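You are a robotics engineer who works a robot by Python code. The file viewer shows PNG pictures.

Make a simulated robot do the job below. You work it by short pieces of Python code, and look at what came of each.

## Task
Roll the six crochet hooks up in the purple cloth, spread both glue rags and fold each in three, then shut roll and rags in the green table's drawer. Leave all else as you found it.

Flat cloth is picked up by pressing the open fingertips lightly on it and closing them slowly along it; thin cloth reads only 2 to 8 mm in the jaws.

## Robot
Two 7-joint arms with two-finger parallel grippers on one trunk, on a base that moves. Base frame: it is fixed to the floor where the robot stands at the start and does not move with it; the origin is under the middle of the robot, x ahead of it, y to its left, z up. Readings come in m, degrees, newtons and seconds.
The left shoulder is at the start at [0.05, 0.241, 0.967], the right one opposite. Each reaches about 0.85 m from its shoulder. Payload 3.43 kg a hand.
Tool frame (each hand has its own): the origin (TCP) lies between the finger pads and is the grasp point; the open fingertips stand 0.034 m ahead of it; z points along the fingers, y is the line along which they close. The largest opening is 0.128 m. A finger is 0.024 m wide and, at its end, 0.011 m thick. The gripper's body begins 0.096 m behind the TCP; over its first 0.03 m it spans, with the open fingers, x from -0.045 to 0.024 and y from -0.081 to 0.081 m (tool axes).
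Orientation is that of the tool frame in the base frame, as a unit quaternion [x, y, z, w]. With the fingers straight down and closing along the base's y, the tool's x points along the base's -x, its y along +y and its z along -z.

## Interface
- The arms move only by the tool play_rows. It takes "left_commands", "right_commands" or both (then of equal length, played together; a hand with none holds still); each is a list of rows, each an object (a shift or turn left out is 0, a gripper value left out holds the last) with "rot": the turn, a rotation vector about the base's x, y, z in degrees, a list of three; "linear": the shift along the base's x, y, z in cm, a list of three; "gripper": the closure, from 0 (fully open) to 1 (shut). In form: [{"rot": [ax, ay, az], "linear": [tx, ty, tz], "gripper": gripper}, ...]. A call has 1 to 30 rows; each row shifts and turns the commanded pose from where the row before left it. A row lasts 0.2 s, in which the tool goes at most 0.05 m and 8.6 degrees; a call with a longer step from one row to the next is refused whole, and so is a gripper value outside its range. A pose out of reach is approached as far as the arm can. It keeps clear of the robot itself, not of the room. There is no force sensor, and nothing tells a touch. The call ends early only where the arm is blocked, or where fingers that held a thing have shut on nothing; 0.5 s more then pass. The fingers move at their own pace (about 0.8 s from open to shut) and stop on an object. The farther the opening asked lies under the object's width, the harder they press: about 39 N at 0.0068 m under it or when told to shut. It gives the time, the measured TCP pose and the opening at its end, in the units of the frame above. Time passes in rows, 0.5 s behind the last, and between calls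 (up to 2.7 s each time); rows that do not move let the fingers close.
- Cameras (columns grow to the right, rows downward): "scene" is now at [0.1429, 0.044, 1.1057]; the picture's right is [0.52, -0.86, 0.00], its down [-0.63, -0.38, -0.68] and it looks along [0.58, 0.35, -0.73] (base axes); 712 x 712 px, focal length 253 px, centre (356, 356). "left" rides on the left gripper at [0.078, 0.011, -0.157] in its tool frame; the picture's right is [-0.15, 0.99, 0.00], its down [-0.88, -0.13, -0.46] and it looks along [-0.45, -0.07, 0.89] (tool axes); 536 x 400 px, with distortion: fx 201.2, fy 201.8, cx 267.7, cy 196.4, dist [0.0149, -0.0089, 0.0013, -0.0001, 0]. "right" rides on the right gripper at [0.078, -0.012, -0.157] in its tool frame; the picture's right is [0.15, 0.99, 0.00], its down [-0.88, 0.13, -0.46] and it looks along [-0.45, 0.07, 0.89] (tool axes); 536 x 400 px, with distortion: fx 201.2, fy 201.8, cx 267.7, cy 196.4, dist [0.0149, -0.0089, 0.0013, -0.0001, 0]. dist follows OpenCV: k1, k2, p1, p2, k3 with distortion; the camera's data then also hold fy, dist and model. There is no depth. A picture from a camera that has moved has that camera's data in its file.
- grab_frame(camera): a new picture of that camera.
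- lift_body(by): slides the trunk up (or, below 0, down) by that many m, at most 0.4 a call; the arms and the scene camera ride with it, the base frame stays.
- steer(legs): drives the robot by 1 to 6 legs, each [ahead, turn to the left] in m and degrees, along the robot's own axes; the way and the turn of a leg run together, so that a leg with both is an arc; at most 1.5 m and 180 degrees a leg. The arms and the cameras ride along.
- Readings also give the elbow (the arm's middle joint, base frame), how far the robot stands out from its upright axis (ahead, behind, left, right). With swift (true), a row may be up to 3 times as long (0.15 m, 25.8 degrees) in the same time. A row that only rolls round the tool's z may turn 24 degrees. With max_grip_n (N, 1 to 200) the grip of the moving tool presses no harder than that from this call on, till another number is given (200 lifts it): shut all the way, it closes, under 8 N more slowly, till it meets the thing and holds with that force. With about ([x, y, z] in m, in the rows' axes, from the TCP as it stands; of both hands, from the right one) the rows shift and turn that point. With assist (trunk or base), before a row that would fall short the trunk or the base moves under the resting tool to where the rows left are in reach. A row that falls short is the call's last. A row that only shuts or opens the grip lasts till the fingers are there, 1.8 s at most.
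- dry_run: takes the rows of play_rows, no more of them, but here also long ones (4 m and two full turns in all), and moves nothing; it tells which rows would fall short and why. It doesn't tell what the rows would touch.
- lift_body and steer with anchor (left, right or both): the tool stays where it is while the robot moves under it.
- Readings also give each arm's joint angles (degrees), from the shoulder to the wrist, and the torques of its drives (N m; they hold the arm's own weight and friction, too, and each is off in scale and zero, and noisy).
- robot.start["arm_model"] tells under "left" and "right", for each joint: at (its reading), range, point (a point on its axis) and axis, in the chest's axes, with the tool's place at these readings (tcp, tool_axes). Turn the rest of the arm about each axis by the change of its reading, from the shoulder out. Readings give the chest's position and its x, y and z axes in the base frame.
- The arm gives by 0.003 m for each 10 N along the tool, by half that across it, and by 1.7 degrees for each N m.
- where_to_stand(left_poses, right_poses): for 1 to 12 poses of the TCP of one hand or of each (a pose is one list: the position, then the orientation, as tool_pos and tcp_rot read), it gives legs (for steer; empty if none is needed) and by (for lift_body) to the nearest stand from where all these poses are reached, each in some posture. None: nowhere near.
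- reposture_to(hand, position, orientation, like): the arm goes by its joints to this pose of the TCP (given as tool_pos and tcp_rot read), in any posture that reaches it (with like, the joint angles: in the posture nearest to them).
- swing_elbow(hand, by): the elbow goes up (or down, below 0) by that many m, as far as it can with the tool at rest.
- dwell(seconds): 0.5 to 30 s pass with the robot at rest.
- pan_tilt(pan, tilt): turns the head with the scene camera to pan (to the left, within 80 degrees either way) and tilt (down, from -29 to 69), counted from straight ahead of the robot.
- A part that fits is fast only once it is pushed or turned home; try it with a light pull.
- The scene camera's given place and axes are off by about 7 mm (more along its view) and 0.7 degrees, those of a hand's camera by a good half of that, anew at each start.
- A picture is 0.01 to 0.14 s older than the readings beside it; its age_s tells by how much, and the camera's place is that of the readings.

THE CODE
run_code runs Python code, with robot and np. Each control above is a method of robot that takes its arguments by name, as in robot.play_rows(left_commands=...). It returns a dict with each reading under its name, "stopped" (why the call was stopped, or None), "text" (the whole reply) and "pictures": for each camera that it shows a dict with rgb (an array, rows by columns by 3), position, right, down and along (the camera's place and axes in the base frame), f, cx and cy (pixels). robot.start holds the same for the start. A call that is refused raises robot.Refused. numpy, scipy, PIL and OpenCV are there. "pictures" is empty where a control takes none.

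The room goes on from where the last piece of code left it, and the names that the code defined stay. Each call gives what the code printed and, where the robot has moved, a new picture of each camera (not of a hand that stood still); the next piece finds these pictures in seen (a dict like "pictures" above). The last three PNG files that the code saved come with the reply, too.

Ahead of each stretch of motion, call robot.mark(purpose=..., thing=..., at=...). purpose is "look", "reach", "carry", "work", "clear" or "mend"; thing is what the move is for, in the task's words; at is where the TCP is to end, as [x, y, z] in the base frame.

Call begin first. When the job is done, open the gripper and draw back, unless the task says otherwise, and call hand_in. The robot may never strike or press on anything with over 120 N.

Request:
begin()

```text
The code runs in /workdir/runs/start0.
time: 0.0
left_tool_pos: [0.3173, 0.4164, 0.8794]
left_tcp_rot: [-0.002, 1.0, -0.003, 0.001]
left_finger_gap: 0.1279
left_joint angles: [15.0, 114.6, -1.1, 117.1, 118.2, -91.6, 24.2]
left_joint torques: [6.32, 8.09, 7.69, -3.95, -0.12, -0.06, -0.06]
left_elbow: [0.036, 0.523, 1.096]
right_tool_pos: [0.4363, 0.0588, 0.8956]
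right_tcp_rot: [0.0, 1.0, -0.001, 0.001]
right_finger_gap: 0.1279
right_joint angles: [112.1, -0.1, -88.5, 72.4, -69.4, 97.9, -105.9]
right_joint torques: [16.74, 2.76, 4.6, -1.37, -0.07, 0.12, 0.1]
right_elbow: [0.337, -0.221, 1.084]
trunk travel left (down, up): [-0.138, 0.263]
robot x, y, heading: [-0.0006, 0.0005, -0.2]
stands out: [0.48, 0.28, 0.59, 0.29]
chest position: [0.0, 0.0, 0.9668]
chest axes: [[1.0, 0.0, 0.0], [0.0, 1.0, 0.0], [0.0, 0.0, 1.0]]
head pan, tilt: [31.1, 47.1]
at 0 s; pictures: scene, right, left
```

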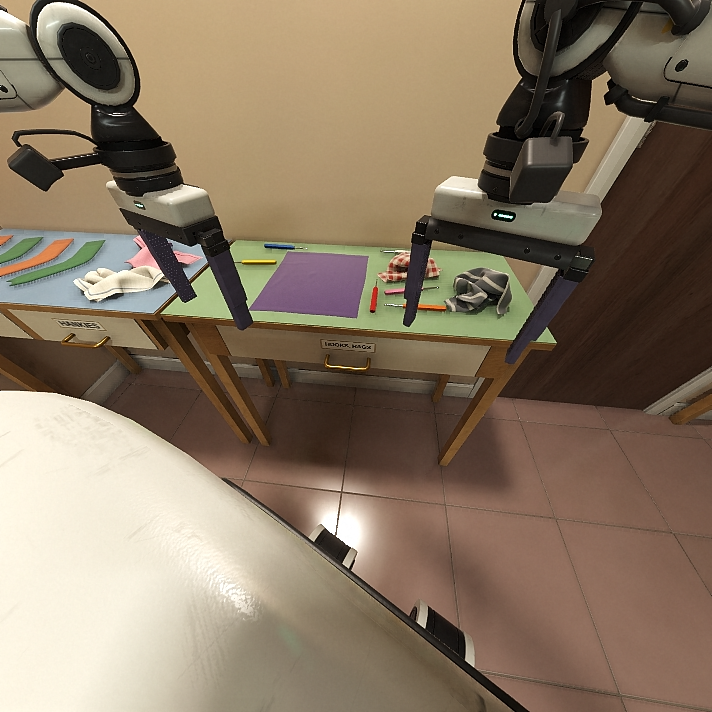

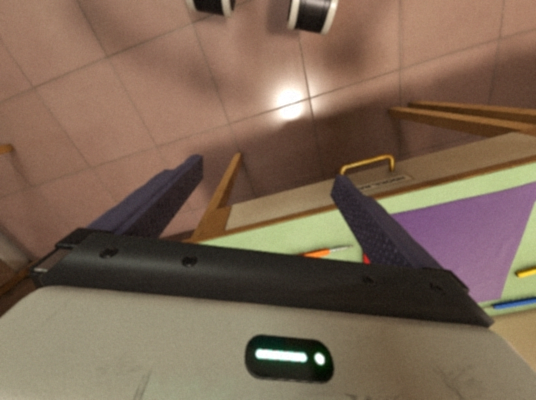

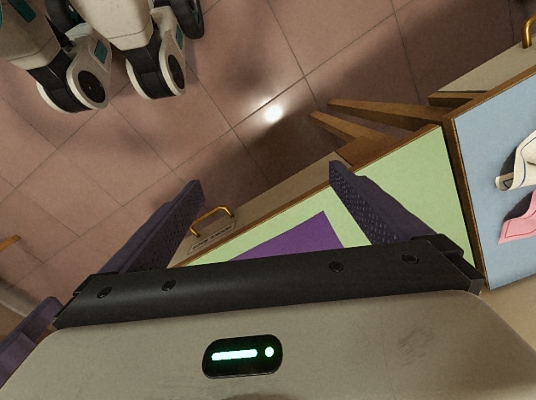

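```python
import json
from PIL import Image
S=robot.start
for k,v in S.items():
    if k not in('pictures','text'): print(k,v)
for c,p in S['pictures'].items():
    print(c,{k:v for k,v in p.items() if k!='rgb'})
im=Image.fromarray(S['pictures']['scene']['rgb'])
im.crop((150,210,570,400)).resize((1680,760),Image.LANCZOS).save('a.png')
im.crop((0,200,280,400)).resize((1120,800),Image.LANCZOS).save('b.png')
```

```text
stopped None
time 0.0
left_tool_pos [0.3173, 0.4164, 0.8794]
left_tcp_rot [-0.002, 1.0, -0.003, 0.001]
left_finger_gap 0.1279
left_joint angles [15.0, 114.6, -1.1, 117.1, 118.2, -91.6, 24.2]
left_joint torques [6.32, 8.09, 7.69, -3.95, -0.12, -0.06, -0.06]
left_elbow [0.036, 0.523, 1.096]
right_tool_pos [0.4363, 0.0588, 0.8956]
right_tcp_rot [0.0, 1.0, -0.001, 0.001]
right_finger_gap 0.1279
right_joint angles [112.1, -0.1, -88.5, 72.4, -69.4, 97.9, -105.9]
right_joint torques [16.74, 2.76, 4.6, -1.37, -0.07, 0.12, 0.1]
right_elbow [0.337, -0.221, 1.084]
trunk travel left (down, up) [-0.138, 0.263]
robot x, y, heading [-0.0006, 0.0005, -0.2]
stands out [0.48, 0.28, 0.59, 0.29]
chest position [0.0, 0.0, 0.9668]
chest axes [[1.0, 0.0, 0.0], [0.0, 1.0, 0.0], [0.0, 0.0, 1.0]]
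head pan, tilt [31.1, 47.1]
arm_model {'left': {'at': [15.01, 114.64, -1.14, 117.06, 118.16, -91.6, 24.16], 'range': [[-66.0, 170.0], [-23.0, 147.0], [-147.0, 147.0], [2.0, 144.0], [-164.0, 164.0], [-115.0, 115.0], [-172.0, 172.0]], 'point': [[0.05, 0.1767, 0.0], [0.05, 0.2411, 0.0], [0.04, 0.3257, 0.0375], [0.0359, 0.5231, 0.1297], [0.1305, 0.5004, 0.1421], [0.3168, 0.4175, 0.1486], [0.3169, 0.4172, 0.0936]], 'axis': [[0.0, -1.0, 0.0], [0.9659, 0.0, 0.2591], [0.108, -0.9089, -0.4027], [0.2162, 0.4169, -0.8829], [-0.9133, 0.4061, -0.0319], [-0.4064, -0.9137, 0.0037], [-0.002, 0.0049, 1.0]], 'slides': [False, False, False, False, False, False, False], 'tcp': [0.3173, 0.4164, -0.0874], 'tool_axes': [[-1.0, -0.0031, -0.002], [-0.0031, 1.0, -0.0049], [0.002, -0.0049, -1.0]]}, 'right': {'at': [112.07, -0.06, -88.52, 72.4, -69.38, 97.86, -105.86], 'range': [[-66.0, 170.0], [-23.0, 147.0], [-147.0, 147.0], [2.0, 144.0], [-164.0, 164.0], [-115.0, 115.0], [-172.0, 172.0]], 'point': [[0.05, -0.1768, 0.0], [0.05, -0.2412, 0.0], [0.1362, -0.2411, 0.0349], [0.3371, -0.2208, 0.1169], [0.3807, -0.1354, 0.137], [0.4358, 0.0591, 0.1648], [0.4359, 0.059, 0.1098]], 'axis': [[0.0, -1.0, 0.0], [0.3757, 0.0, -0.9267], [0.9267, 0.001, 0.3757], [-0.3756, -0.0258, 0.9264], [0.27, 0.9532, 0.136], [-0.962, 0.2729, -0.0024], [0.0021, -0.0014, -1.0]], 'slides': [False, False, False, False, False, False, False], 'tcp': [0.4363, 0.0588, -0.0712], 'tool_axes': [[-1.0, -0.0005, -0.002], [-0.0005, 1.0, -0.0014], [0.0021, -0.0014, -1.0]]}}
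scene {'position': array([0.1429, 0.044 , 1.1057]), 'right': array([ 0.5171, -0.8559,  0.    ]), 'down': array([-0.627 , -0.3788, -0.6807]), 'along': array([ 0.5827,  0.352 , -0.7325]), 'f': 253.0, 'cx': 356.0, 'cy': 356.0, 'age_s': 0.032}
right {'position': array([0.3586, 0.0476, 1.0519]), 'right': array([-0.146 ,  0.9892, -0.002 ]), 'down': array([0.8795, 0.1307, 0.4574]), 'along': array([ 0.4528,  0.065 , -0.8892]), 'f': 201.2, 'cx': 267.7, 'cy': 196.4, 'fy': 201.8, 'dist': array([ 0.0149, -0.0089,  0.0013, -0.0001,  0.    ]), 'model': 'radial', 'age_s': 0.041}
left {'position': array([0.2394, 0.4283, 1.0359]), 'right': array([ 0.1445,  0.9895, -0.0048]), 'down': array([ 0.8799, -0.1262,  0.4581]), 'along': array([ 0.4527, -0.0704, -0.8889]), 'f': 201.2, 'cx': 267.7, 'cy': 196.4, 'fy': 201.8, 'dist': array([ 0.0149, -0.0089,  0.0013, -0.0001,  0.    ]), 'model': 'radial', 'age_s': 0.041}
at 0 s; pictures: a.png, b.png
```

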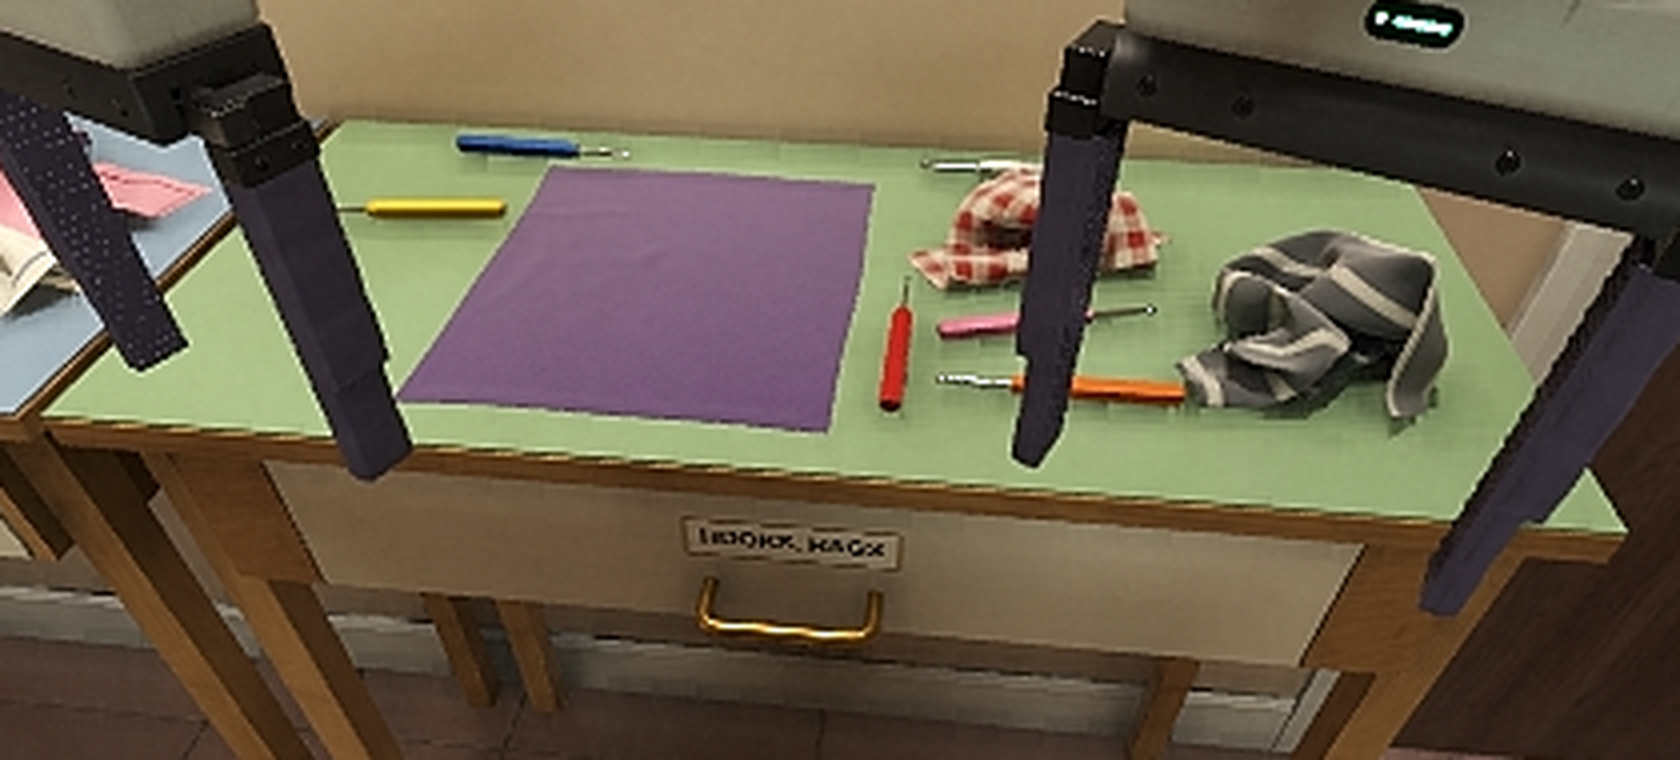

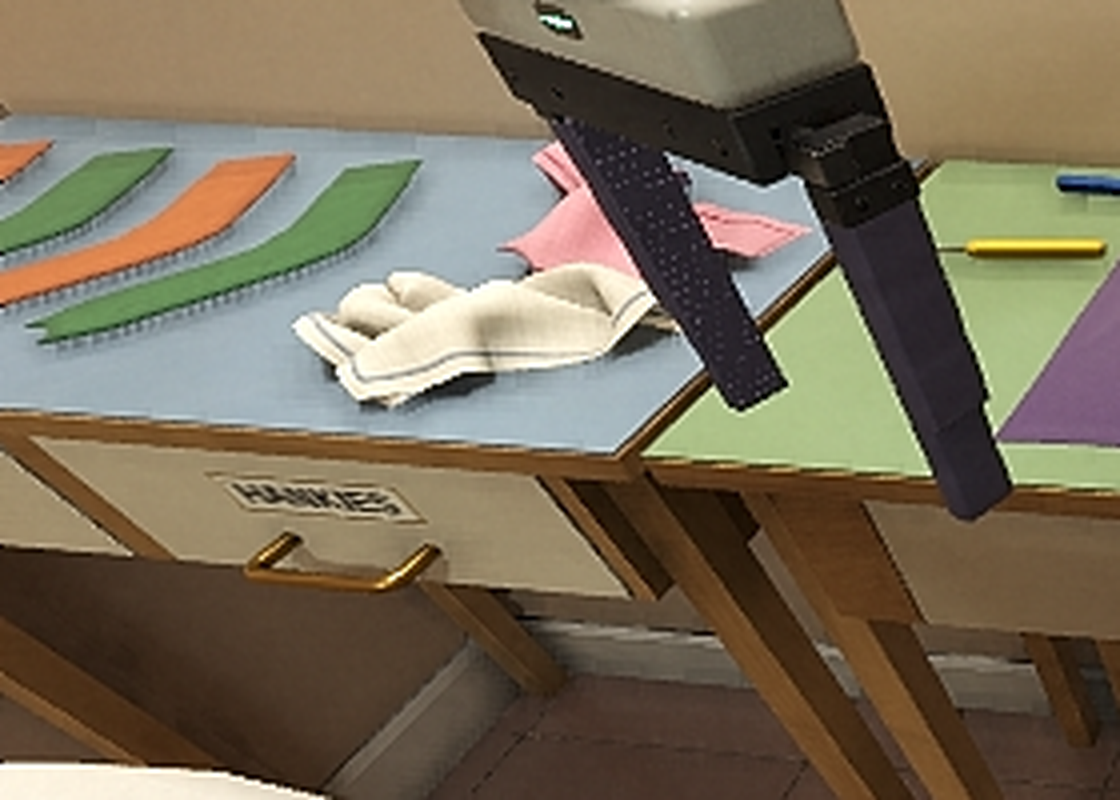

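```python
import cv2
from scipy.spatial.transform import Rotation as Rot
def ray(p,u,v):
    if 'dist' in p and p['dist'] is not None:
        K=np.array([[p['f'],0,p['cx']],[0,p['fy'],p['cy']],[0,0,1.]])
        x,y=cv2.undistortPoints(np.array([[[u,v]]],float),K,np.array(p['dist'],float))[0,0]
    else:
        x,y=(u-p['cx'])/p['f'],(v-p['cy'])/p['f']
    d=np.array(p['along'])+x*np.array(p['right'])+y*np.array(p['down'])
    return np.array(p['position'],float),d/np.linalg.norm(d)
def onz(p,u,v,z):
    o,d=ray(p,u,v); return o+d*(z-o[2])/d[2]
def tri(*obs):
    A=np.zeros((3,3));b=np.zeros(3);R=[]
    for p,u,v in obs:
        o,d=ray(p,u,v);M=np.eye(3)-np.outer(d,d);A+=M;b+=M@o;R.append((o,M))
    x=np.linalg.solve(A,b)
    return x,[round(float(np.linalg.norm(M@(x-o))),4) for o,M in R]
def proj(p,X):
    X=np.atleast_2d(np.array(X,float))-np.array(p['position'])
    c=np.stack([X@np.array(p['right']),X@np.array(p['down']),X@np.array(p['along'])],1)
    x=c[:,0]/c[:,2];y=c[:,1]/c[:,2]
    if 'dist' in p and p['dist'] is not None:
        k1,k2,p1,p2,k3=p['dist'];r2=x*x+y*y;f=1+k1*r2+k2*r2*r2+k3*r2**3
        x,y=x*f+2*p1*x*y+p2*(r2+2*x*x),y*f+p1*(r2+2*y*y)+2*p2*x*y
        return np.stack([x*p['f']+p['cx'],y*p['fy']+p['cy']],1)
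    return np.stack([x*p['f']+p['cx'],y*p['f']+p['cy']],1)
def crop(p,box,name,s=4,grid=True):
    from PIL import ImageDraw
    im=Image.fromarray(p['rgb']).crop(box).resize(((box[2]-box[0])*s,(box[3]-box[1])*s),Image.BICUBIC)
    if grid:
        d=ImageDraw.Draw(im)
        st=20 if s>=4 else 50
        for u in range((box[0]//st+1)*st,box[2],st):
            d.line([((u+.5-box[0])*s,0),((u+.5-box[0])*s,8)],fill=(255,255,0));d.text(((u-box[0])*s,10),str(u),fill=(255,255,0))
        for v in range((box[1]//st+1)*st,box[3],st):
            d.line([(0,(v+.5-box[1])*s),(8,(v+.5-box[1])*s)],fill=(255,255,0));d.text((10,(v-box[1])*s-3),str(v),fill=(255,255,0))
    im.save(name)
P0=S['pictures']
crop(P0['left'],(160,80,536,300),'a.png')
crop(P0['right'],(180,100,536,330),'b.png')
```

```text
at 0 s; pictures: a.png, b.png
```

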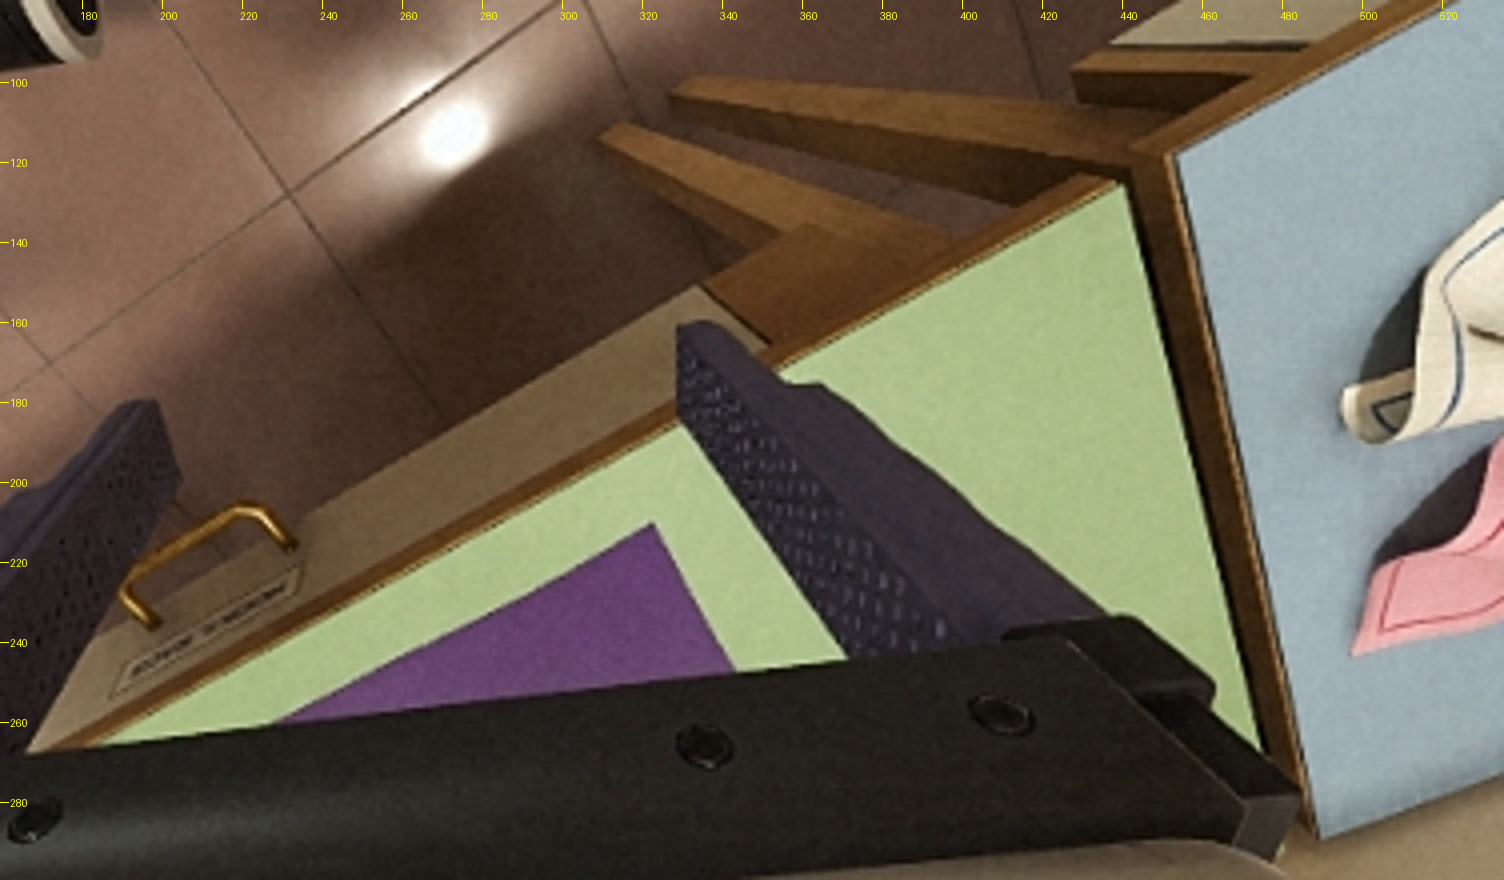

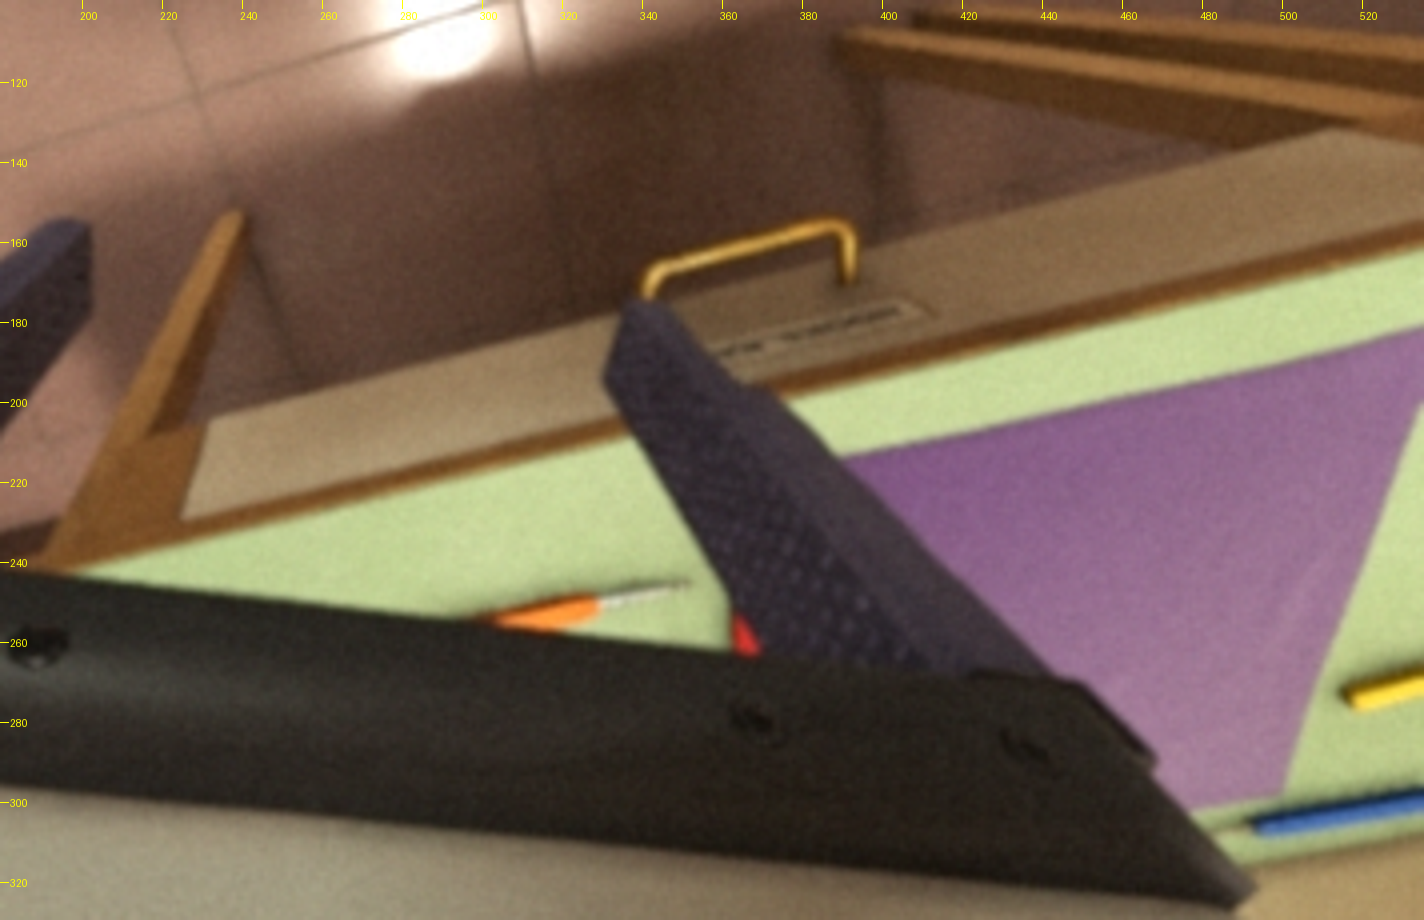

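```python
sc,L,R=P0['scene'],P0['left'],P0['right']
def a(u,v): return (150+u/4-.5,210+v/4-.5)
print('cloth near-left',tri((sc,*a(397,402)),(L,322.8,209.8)))
print('cloth far-left',tri((sc,*a(550,166)),(R,500,298)))
print('table near-left',tri((sc,*a(42,415)),(L,439.7,125)))
print('handle left base',tri((sc,*a(710,583)),(L,232,216),(R,392,168)))
print('handle right base',tri((sc,*a(876,596)),(L,198,235)))
print('handle left bend',tri((sc,*a(706,623)),(L,221,206.5),(R,389,156)))
print('handle right bend',tri((sc,*a(868,636)),(L,191,227),(R,343,167)))
print('yellow end',tri((sc,*a(505,209)),(R,517,274)))
print('blue end',tri((sc,*a(580,150)),(R,493,306.5)))
print('drawer bl',tri((sc,*a(327,584)),(L,334,150.5),(R,512,131)))
print('drawer br',tri((sc,*a(1300,665)),(R,231.5,204)))
print('orange',tri((sc,*a(1013,384)),(R,329,250.5)))
```

```text
cloth near-left (array([0.41533056, 0.48995046, 0.75964546]), [0.0008, 0.0008])
cloth far-left (array([0.68161998, 0.61373671, 0.75843206]), [0.0018, 0.0018])
table near-left (array([0.304337  , 0.63758332, 0.76590258]), [0.0029, 0.0029])
handle left base (array([0.45890575, 0.31479806, 0.66667932]), [0.0005, 0.0042, 0.0041])
handle right base (array([0.50272752, 0.22646302, 0.66520695]), [0.0008, 0.0008])
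handle left bend (array([0.43396375, 0.29798882, 0.66640299]), [0.0021, 0.0029, 0.0018])
handle right bend (array([0.47318217, 0.2167773 , 0.66526375]), [0.0015, 0.006, 0.0052])
yellow end (array([0.60014178, 0.57980683, 0.76860322]), [0.0013, 0.0013])
blue end (array([0.69649671, 0.59444204, 0.7697716 ]), [0.0015, 0.0015])
drawer bl (array([0.35640998, 0.54217396, 0.63413791]), [0.0019, 0.0041, 0.0033])
drawer br (array([ 0.59702737, -0.00228869,  0.64598714]), [0.0004, 0.0004])
orange (array([0.59589622, 0.19560997, 0.76904367]), [0.0004, 0.0004])
at 0 s; pictures: none, as the robot has not moved
```

```python
ZT=0.76
for n,uv in dict(tNL=(42,415),tNR=(1627,533),tFR=(1412,184),tFL=(345,120),cNL=(397,402),cNR=(828,432),cFR=(875,186),cFL=(550,166)).items():
    print(n,onz(sc,*a(*uv),ZT).round(3))
A=onz(sc,*a(42,415),ZT);B=onz(sc,*a(1627,533),ZT)
e=(A-B)/np.linalg.norm(A-B);print(e,np.degrees(np.arctan2(-e[0],e[1])),np.linalg.norm(A-B))
```

```text
tNL [0.304 0.648 0.76 ]
tNR [ 0.651 -0.108  0.76 ]
tFR [0.989 0.049 0.76 ]
tFL [0.659 0.814 0.76 ]
cNL [0.414 0.489 0.76 ]
cNR [0.516 0.268 0.76 ]
cFR [0.781 0.387 0.76 ]
cFL [0.682 0.615 0.76 ]
[-0.41740986  0.90871833  0.        ] 24.67116879233646 0.8316498395717399
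at 0 s; pictures: none, as the robot has not moved
```

```python
crop(P0['left'],(0,0,260,140),'a.png',s=5)
crop(P0['right'],(140,0,400,140),'b.png',s=5)
crop(P0['scene'],(200,440,560,712),'c.png',s=3)
print([m for m in dir(robot) if not m.startswith('_')])
```

```text
['Refused', 'start']
at 0 s; pictures: a.png, b.png, c.png
```

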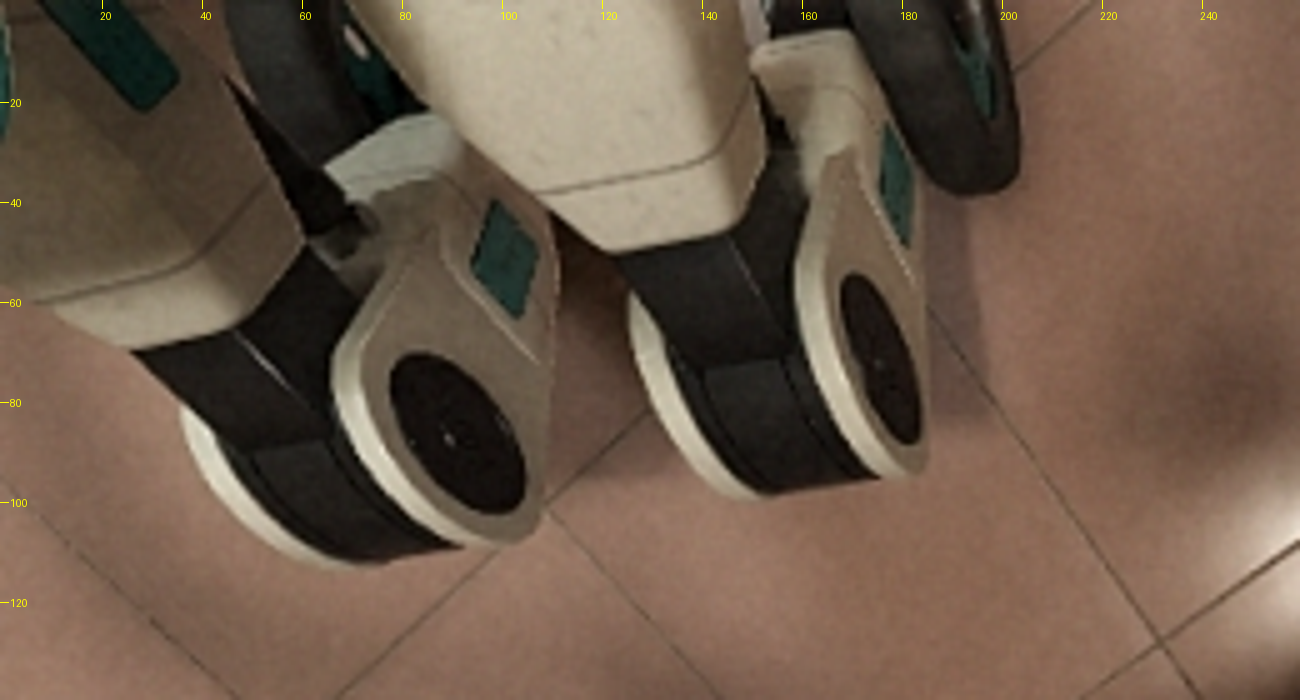

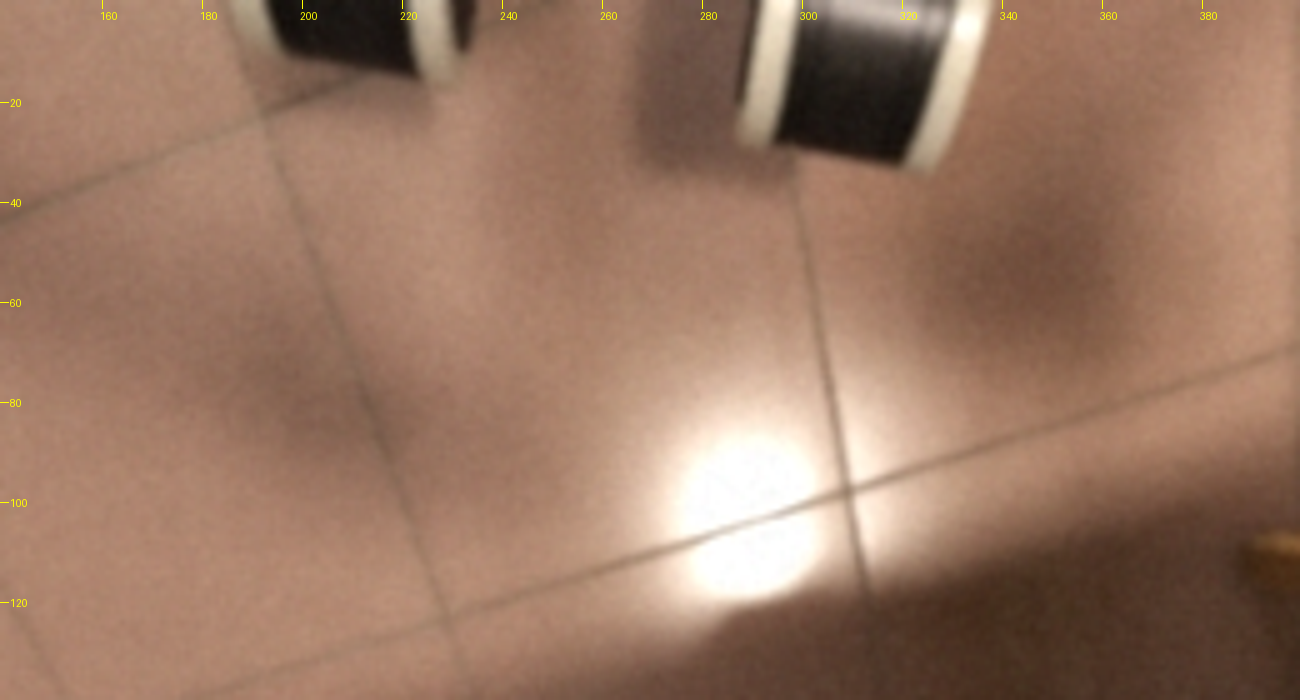

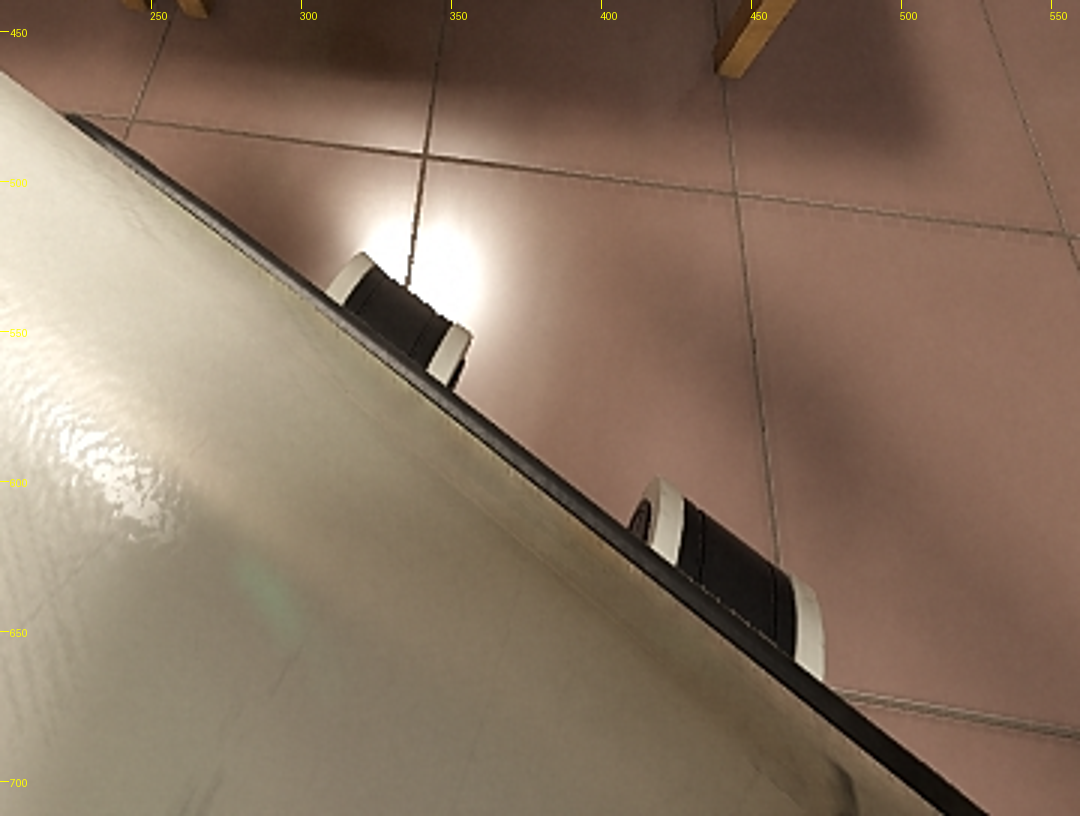

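```python
print('Lknee outer',tri((sc,321,524),(L,182,93),(R,325,33)))
print('Rknee inner',tri((sc,419,600),(L,104,106),(R,228,16)))
AM=S['arm_model']
def fk(h,q,full=False):
    m=AM[h];Rm=np.eye(3);t=np.zeros(3);pts=[];axs=[]
    for i in range(7):
        p=np.array(m['point'][i]);ax=np.array(m['axis'][i]);ax=ax/np.linalg.norm(ax)
        pts.append(Rm@p+t);axs.append(Rm@ax)
        Ri=Rot.from_rotvec(ax*np.radians(q[i]-m['at'][i])).as_matrix()
        t=t+Rm@(p-Ri@p);Rm=Rm@Ri
    tcp=Rm@np.array(m['tcp'])+t;Rt=Rm@np.array(m['tool_axes']).T
    return (tcp,Rt,np.array(pts),np.array(axs)) if full else (tcp,Rt)
for h in('left','right'):
    t,Rt,pts,axs=fk(h,[0,0,0,0,0,0,0],True);print(h,t.round(3),Rt.round(2),pts.round(3),axs.round(2),sep='\n')
print(Rot.from_quat(S['left_tcp_rot']).as_matrix().round(4))
```

```text
Lknee outer (array([0.20170577, 0.17757288, 0.37835345]), [0.001, 0.0036, 0.0033])
Rknee inner (array([ 0.20039352, -0.08015778,  0.35853616]), [0.0023, 0.0037, 0.005])
left
[ 0.05   0.241 -0.846]
[[-1. -0. -0.]
 [-0.  1.  0.]
 [ 0.  0. -1.]]
[[ 0.05   0.177  0.   ]
 [ 0.05   0.241  0.   ]
 [ 0.05   0.241 -0.093]
 [ 0.07   0.241 -0.31 ]
 [ 0.05   0.241 -0.406]
 [ 0.05   0.241 -0.61 ]
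 [ 0.05   0.241 -0.665]]
[[ 0. -1.  0.]
 [ 1.  0.  0.]
 [-0. -0.  1.]
 [-0. -1. -0.]
 [-0. -0.  1.]
 [ 0. -1. -0.]
 [ 0. -0.  1.]]
right
[ 0.05  -0.241 -0.846]
[[-1. -0.  0.]
 [-0.  1. -0.]
 [ 0. -0. -1.]]
[[ 0.05  -0.177  0.   ]
 [ 0.05  -0.241  0.   ]
 [ 0.05  -0.241 -0.093]
 [ 0.07  -0.241 -0.31 ]
 [ 0.05  -0.241 -0.406]
 [ 0.05  -0.241 -0.61 ]
 [ 0.05  -0.241 -0.665]]
[[ 0. -1.  0.]
 [-1.  0.  0.]
 [-0. -0. -1.]
 [ 0. -1.  0.]
 [ 0. -0. -1.]
 [ 0. -1.  0.]
 [ 0. -0. -1.]]
[[-1.    -0.004  0.002]
 [-0.004  1.    -0.006]
 [-0.002 -0.006 -1.   ]]
at 0 s; pictures: none, as the robot has not moved
```

```python
TH=np.radians(24.67);EU=np.array([np.cos(TH),np.sin(TH),0]);EV=np.array([-np.sin(TH),np.cos(TH),0]);EZ=np.array([0,0,1.])
O=np.array([0.4775,0.270,0.76])
def T(p): p=np.array(p)-O; return np.stack([p@EU,p@EV,p@EZ],-1)
def W(u,v=None,w=0):
    if v is None: u=np.array(u,float); return O+u[...,0:1]*EU+u[...,1:2]*EV+u[...,2:3]*EZ
    return O+u*EU+v*EV+w*EZ
def topview(p,name,ur=(-0.06,0.44),vr=(-0.46,0.46),res=0.0006,w=0.0,grid=True):
    from PIL import ImageDraw
    us=np.arange(ur[1],ur[0],-res);vs=np.arange(vr[1],vr[0],-res)
    U,V=np.meshgrid(us,vs,indexing='ij')
    X=W(np.stack([U.ravel(),V.ravel(),np.full(U.size,w)],1))
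    uv=proj(p,X);front=(X-np.array(p['position']))@np.array(p['along'])>0.01
    uv[~front]=-10
    uv=np.clip(uv,-10,2000).reshape(*U.shape,2).astype(np.float32)
    im=Image.fromarray(cv2.remap(p['rgb'],uv[...,0],uv[...,1],cv2.INTER_CUBIC))
    if grid:
        d=ImageDraw.Draw(im)
        for u in np.arange(np.ceil(ur[0]/.05)*.05,ur[1],.05):
            y=(ur[1]-u)/res;d.text((2,y-5),'%.2f'%u,fill=(255,255,0))
            for v in np.arange(np.ceil(vr[0]/.05)*.05,vr[1],.05):
                x=(vr[1]-v)/res;d.line([(x-3,y),(x+3,y)],fill=(0,255,255));d.line([(x,y-3),(x,y+3)],fill=(0,255,255))
        for v in np.arange(np.ceil(vr[0]/.05)*.05,vr[1],.05): d.text(((vr[1]-v)/res-12,2),'%.2f'%v,fill=(255,255,0))
    if name: im.save(name)
    return im
topview(sc,'a.png')
crop(sc,(60,330,540,480),'b.png',s=3)
```

```text
at 0 s; pictures: a.png, b.png
```

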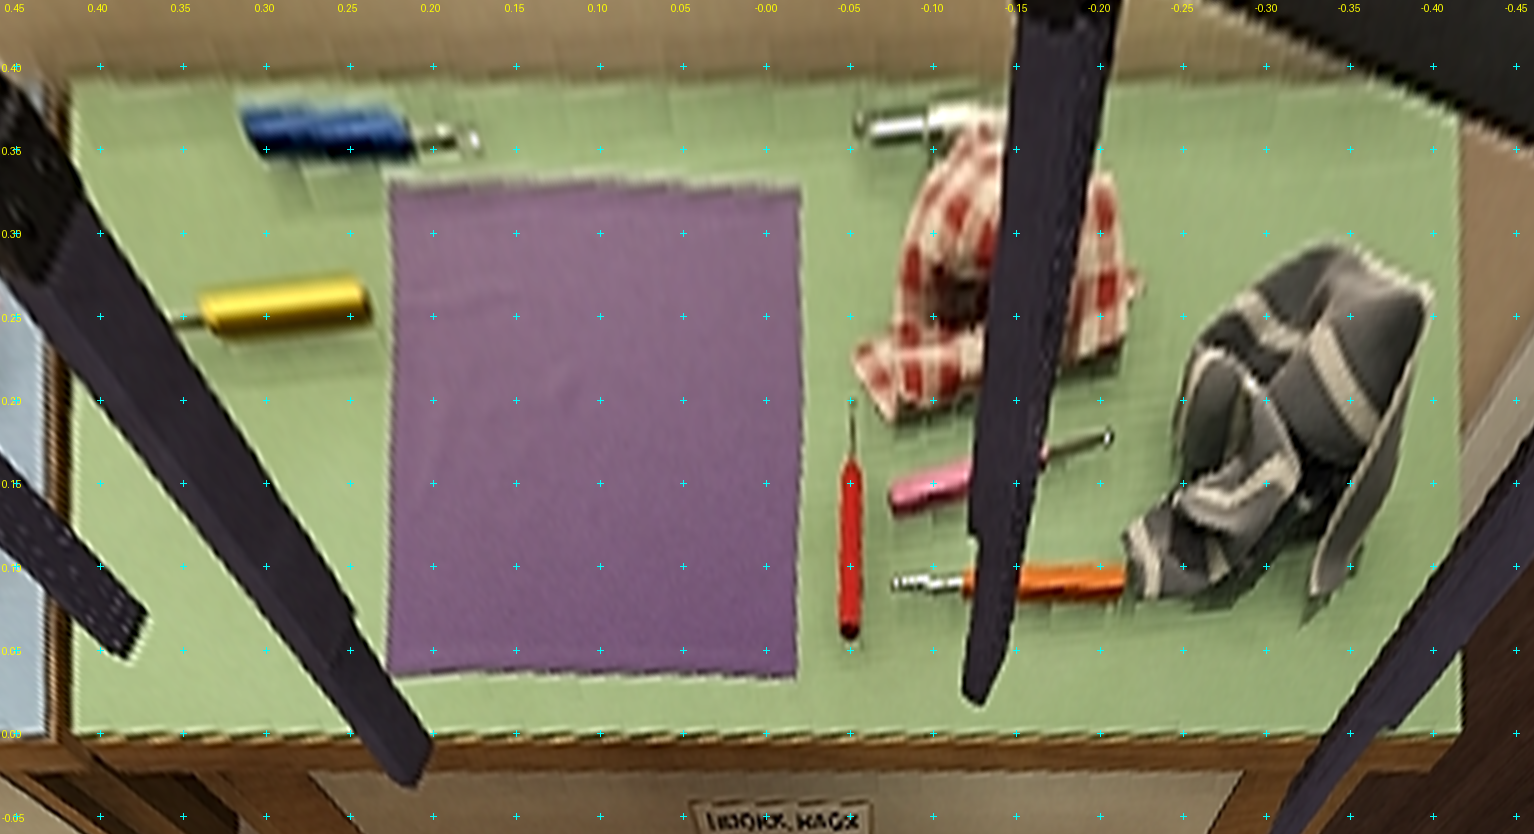

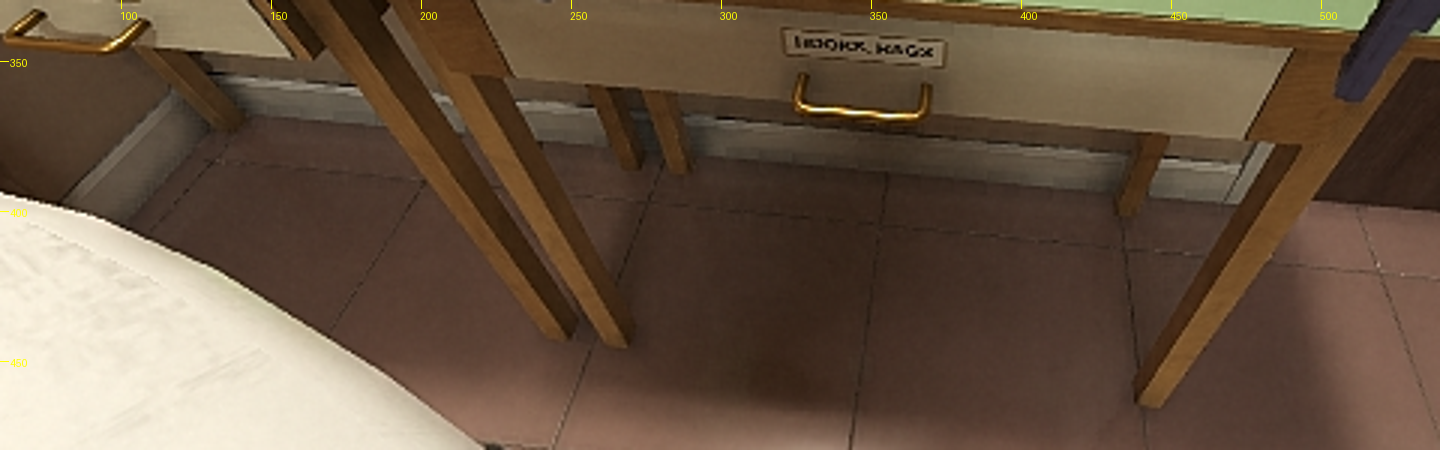

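```python
def b(u,v): return (60+u/3-.5,330+v/3-.5)
for n,uv in dict(base1=(300,120),base2=(885,172),base3=(1225,204),legFL=(618,348),legFR=(1150,407),legBR=(1126,216),legBL=(680,174)).items():
    print(n,T(onz(sc,*b(*uv),0)).round(3))
from scipy.optimize import least_squares
LIM=np.array(AM['left']['range'])
def ik(h,pos,Rt,q0,wq=0.002):
    # pos,Rt in chest axes
    def f(q):
        t,Rq=fk(h,q)
        return np.r_[(t-pos)*100,Rot.from_matrix(Rq@Rt.T).as_rotvec()*30,(q-q0)*wq]
    r=least_squares(f,np.clip(q0,LIM[:,0]+2.1,LIM[:,1]-2.1),bounds=(LIM[:,0]+2,LIM[:,1]-2))
    return r.x,np.linalg.norm(r.fun[:3])/100,np.degrees(np.linalg.norm(r.fun[3:6])/30)
R0=np.diag([-1.,1,-1])
def ori(yaw=0,pitch=0,roll=0):
    # in table axes: start fingers down, closing along v, camera to robot; spin by yaw about up; then pitch (fingers point to +u for pitch>0); roll (fingers point to +v for roll>0)
    return Rot.from_euler('x',roll,degrees=True).as_matrix()@Rot.from_euler('y',-pitch,degrees=True).as_matrix()@Rot.from_euler('z',yaw,degrees=True).as_matrix()@R0
def test(h,uvw,Rt,d,v0,zc,q0=None):
    if q0 is None:q0=np.array(S[h+'_joint angles'])
    q,e,ea=ik(h,np.array([uvw[0]+d,uvw[1]-v0,uvw[2]+0.76-zc]),Rt,q0)
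    t,_,pts,_=fk(h,q,True)
    print(h,uvw,'q',q.round(0),'err %.3f %.1f'%(e,ea),'elbow',pts[3].round(2));return q
for zc in(1.07,1.15,1.22):
  for d in(0.28,0.32):
    print(zc,d)
    test('left',[0.35-0.01,0.26,0.035],ori(-90,18),d,0.03,zc)
    test('right',[0.35-0.01,-0.14,0.035],ori(90,18),d,0.03,zc)
    test('right',[0.09,0.10,0.035],ori(90,0),d,0.03,zc)
    test('left',[0.09,0.10,0.035],ori(-90,0),d,0.03,zc)
```

```text
base1 [ 0.393  1.148 -0.76 ]
base2 [ 0.398  0.033 -0.76 ]
base3 [ 0.396 -0.558 -0.76 ]
legFL [ 0.032  0.392 -0.76 ]
legFR [ 0.034 -0.389 -0.76 ]
legBR [ 0.353 -0.386 -0.76 ]
legBL [ 0.352  0.395 -0.76 ]
1.07 0.28
left [0.33999999999999997, 0.26, 0.035] q [-64. 145.  42.  89.  99. -44. -42.] err 0.035 3.6 elbow [0.29 0.41 0.1 ]
right [0.33999999999999997, -0.14, 0.035] q [ 116.   18. -145.   98. -111.   37. -170.] err 0.044 14.6 elbow [ 0.33 -0.32  0.12]
right [0.09, 0.1, 0.035] q [  94.    1. -101.   98.  -90.   78. -170.] err 0.014 3.8 elbow [ 0.36 -0.23  0.02]
left [0.09, 0.1, 0.035] q [-64. 145.  57. 124.  99. -58.  -9.] err 0.049 6.4 elbow [0.29 0.41 0.11]
1.07 0.32
left [0.33999999999999997, 0.26, 0.035] q [-64. 145.  42.  85. 103. -42. -47.] err 0.058 5.9 elbow [0.29 0.41 0.1 ]
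right [0.33999999999999997, -0.14, 0.035] q [ 113.   16. -145.   92. -113.   35. -170.] err 0.052 17.5 elbow [ 0.33 -0.32  0.1 ]
right [0.09, 0.1, 0.035] q [  97.    1. -104.   96.  -90.   75. -170.] err 0.027 7.4 elbow [ 0.36 -0.22  0.03]
left [0.09, 0.1, 0.035] q [-64. 145.  57. 118. 101. -58. -15.] err 0.057 7.2 elbow [0.29 0.41 0.11]
1.15 0.28
left [0.33999999999999997, 0.26, 0.035] q [-64. 145.  32.  94.  94. -31. -36.] err 0.074 5.7 elbow [0.29 0.41 0.1 ]
right [0.33999999999999997, -0.14, 0.035] q [ 105.   17. -145.   90. -117.   34. -170.] err 0.036 12.2 elbow [ 0.34 -0.32  0.06]
right [0.09, 0.1, 0.035] q [  95.   -4. -117.   94.  -90.   63. -170.] err 0.012 3.4 elbow [ 0.36 -0.2   0.02]
left [0.09, 0.1, 0.035] q [-64. 145.  44. 126.  90. -45.  -8.] err 0.082 8.8 elbow [0.29 0.41 0.1 ]
1.15 0.32
left [0.33999999999999997, 0.26, 0.035] q [-64. 145.  32.  90.  99. -30. -42.] err 0.097 7.4 elbow [0.29 0.41 0.1 ]
right [0.33999999999999997, -0.14, 0.035] q [ 102.   15. -145.   84. -118.   32. -170.] err 0.045 15.2 elbow [ 0.35 -0.31  0.05]
right [0.09, 0.1, 0.035] q [  97.   -5. -119.   92.  -90.   60. -170.] err 0.023 6.9 elbow [ 0.36 -0.2   0.03]
left [0.09, 0.1, 0.035] q [-64. 145.  45. 121.  94. -45. -14.] err 0.089 9.5 elbow [0.29 0.41 0.1 ]
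1.22 0.28
left [0.33999999999999997, 0.26, 0.035] q [-64. 145.  25.  97.  88. -23. -30.] err 0.119 6.9 elbow [0.29 0.41 0.1 ]
right [0.33999999999999997, -0.14, 0.035] q [  95.   15. -145.   82. -121.   31. -170.] err 0.031 10.9 elbow [ 0.35 -0.31  0.01]
right [0.09, 0.1, 0.035] q [  92.  -10. -128.   88.  -90.   51. -170.] err 0.011 3.3 elbow [ 0.35 -0.17 -0.  ]
left [0.09, 0.1, 0.035] q [-64. 145.  35. 126.  84. -36.  -7.] err 0.122 10.6 elbow [0.29 0.41 0.1 ]
1.22 0.32
left [0.33999999999999997, 0.26, 0.035] q [-64. 145.  26.  94.  94. -22. -36.] err 0.141 8.2 elbow [0.29 0.41 0.1 ]
right [0.33999999999999997, -0.14, 0.035] q [  93.   14. -145.   75. -122.   28. -170.] err 0.041 14.0 elbow [ 0.35 -0.3  -0.  ]
right [0.09, 0.1, 0.035] q [  93.  -10. -131.   85.  -90.   49. -170.] err 0.022 6.7 elbow [ 0.35 -0.17  0.  ]
left [0.09, 0.1, 0.035] q [-64. 145.  36. 121.  88. -36. -13.] err 0.129 11.3 elbow [0.29 0.41 0.1 ]
at 0 s; pictures: none, as the robot has not moved
```

```python
from scipy.optimize import fsolve
def arc(x,y,h,l,a):
    a=np.radians(a)
    c=l*np.sinc(a/2/np.pi); return x+c*np.cos(h+a/2),y+c*np.sin(h+a/2),h+a
tgt=W(-0.29,0.045)
def f(z):
    x,y,h=arc(-0.0006,0.0005,np.radians(-0.2),0.03,z[0]);x,y,h=arc(x,y,h,z[1],24.87-z[0]);return [x-tgt[0],y-tgt[1]]
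z=fsolve(f,[60,0.25]);print(z,tgt)
def show(r,keys=('stopped','time','left_tool_pos','left_finger_gap','right_tool_pos','right_finger_gap','robot x, y, heading','chest position')):
    print({k:r.get(k) for k in keys})
robot.mark(purpose='reach',thing='crochet hooks on the green table',at=list(W(0.146,0.104,0.335).round(3)))
r=robot.lift_body(by=0.2);show(r)
r=robot.steer(legs=[[0.03,float(z[0])],[float(z[1]),float(24.87-z[0])]]);print(r['text'])
r=robot.pan_tilt(pan=0,tilt=55);print(r['text'])
```

```text
[66.18427377  0.24998805] [0.1951866  0.18984922 0.76      ]
{'stopped': None, 'time': 3.0, 'left_tool_pos': [0.3172, 0.4163, 1.079], 'left_finger_gap': 0.1279, 'right_tool_pos': [0.4363, 0.0585, 1.0954], 'right_finger_gap': 0.1279, 'robot x, y, heading': [-0.0006, 0.0005, -0.2], 'chest position': [0.0, -0.0, 1.1669]}
time: 8.7
left_tool_pos: [0.2958, 0.7083, 1.0798]
left_tcp_rot: [-0.226, 0.974, -0.002, 0.001]
left_finger_gap: 0.1279
left_joint angles: [15.0, 114.5, -1.0, 117.0, 118.1, -91.8, 24.2]
left_joint torques: [5.65, 7.8, 7.96, -3.93, -0.11, -0.04, -0.08]
left_elbow: [-0.004, 0.682, 1.296]
right_tool_pos: [0.5593, 0.4388, 1.0954]
right_tcp_rot: [-0.225, 0.974, -0.001, 0.001]
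right_finger_gap: 0.1279
right_joint angles: [112.0, -0.1, -88.4, 72.4, -69.5, 97.9, -105.9]
right_joint torques: [16.17, 3.48, 4.49, -1.16, -0.12, 0.06, 0.15]
right_elbow: [0.592, 0.144, 1.283]
trunk travel left (down, up): [-0.338, 0.063]
robot x, y, heading: [0.1935, 0.1957, 25.9]
stands out: [0.48, 0.28, 0.59, 0.29]
chest position: [0.1924, 0.1952, 1.1669]
chest axes: [[0.8994, 0.4372, -0.0001], [-0.4372, 0.8994, -0.0001], [0.0, 0.0001, 1.0]]
head pan, tilt: [31.1, 47.1]
time: 10.0
left_tool_pos: [0.296, 0.7083, 1.0799]
left_tcp_rot: [-0.226, 0.974, -0.002, 0.001]
left_finger_gap: 0.1279
left_joint angles: [15.0, 114.5, -1.0, 117.0, 118.1, -91.8, 24.2]
left_joint torques: [6.27, 8.12, 7.65, -3.92, -0.1, -0.07, -0.08]
left_elbow: [-0.004, 0.682, 1.296]
right_tool_pos: [0.5596, 0.4387, 1.0953]
right_tcp_rot: [-0.224, 0.975, -0.001, 0.001]
right_finger_gap: 0.1279
right_joint angles: [111.9, 0.0, -88.4, 72.4, -69.5, 97.9, -105.9]
right_joint torques: [16.72, 2.87, 4.61, -1.3, -0.08, 0.12, 0.1]
right_elbow: [0.593, 0.144, 1.283]
trunk travel left (down, up): [-0.338, 0.063]
robot x, y, heading: [0.1937, 0.1958, 25.9]
stands out: [0.48, 0.28, 0.59, 0.29]
chest position: [0.1926, 0.1952, 1.1669]
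chest axes: [[0.8995, 0.437, 0.0], [-0.437, 0.8995, 0.0], [0.0, 0.0, 1.0]]
head pan, tilt: [0.1, 55.1]
at 10 s; pictures: scene, right, left
```

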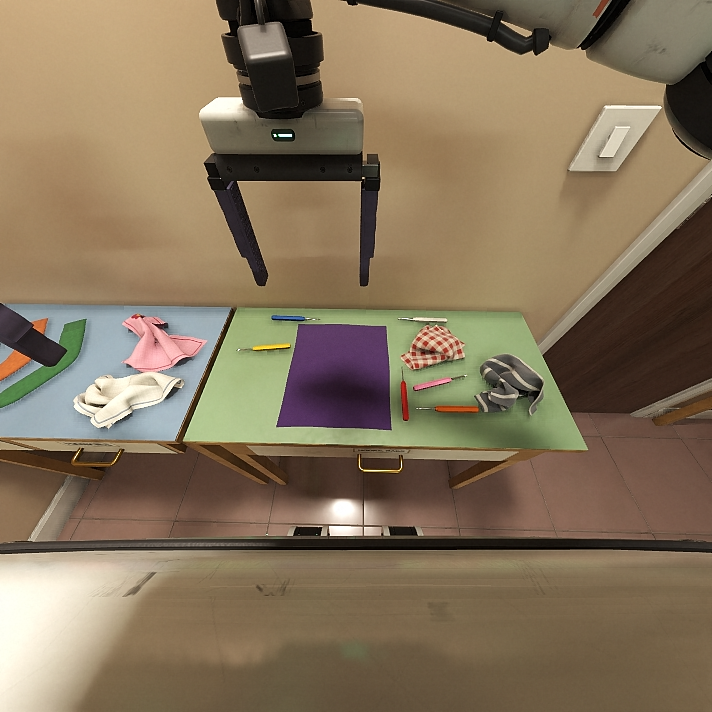

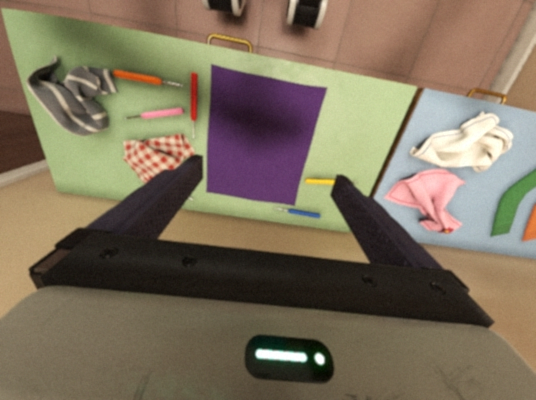

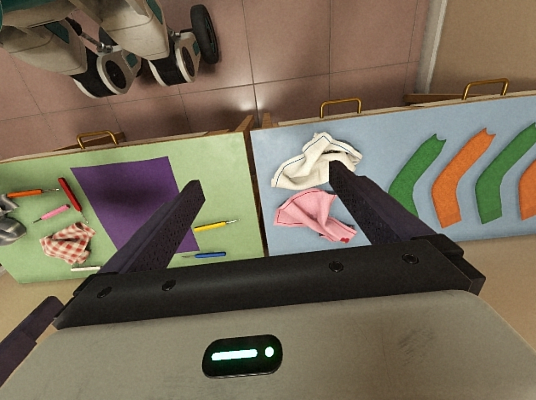

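```python
P1=dict(seen)
print({k:v for k,v in P1['scene'].items() if k!='rgb'})
topview(P1['scene'],'a.png')
crop(P1['scene'],(380,295,600,480),'b.png',s=6)
crop(P1['scene'],(170,295,400,480),'c.png',s=6)
```

```text
{'position': array([0.3245, 0.2594, 1.2945]), 'right': array([ 0.4382, -0.8989,  0.    ]), 'down': array([-0.737 , -0.3592, -0.5725]), 'along': array([ 0.5147,  0.2509, -0.8199]), 'f': 253.0, 'cx': 356.0, 'cy': 356.0, 'age_s': 0.032}
at 10 s; pictures: a.png, b.png, c.png
```

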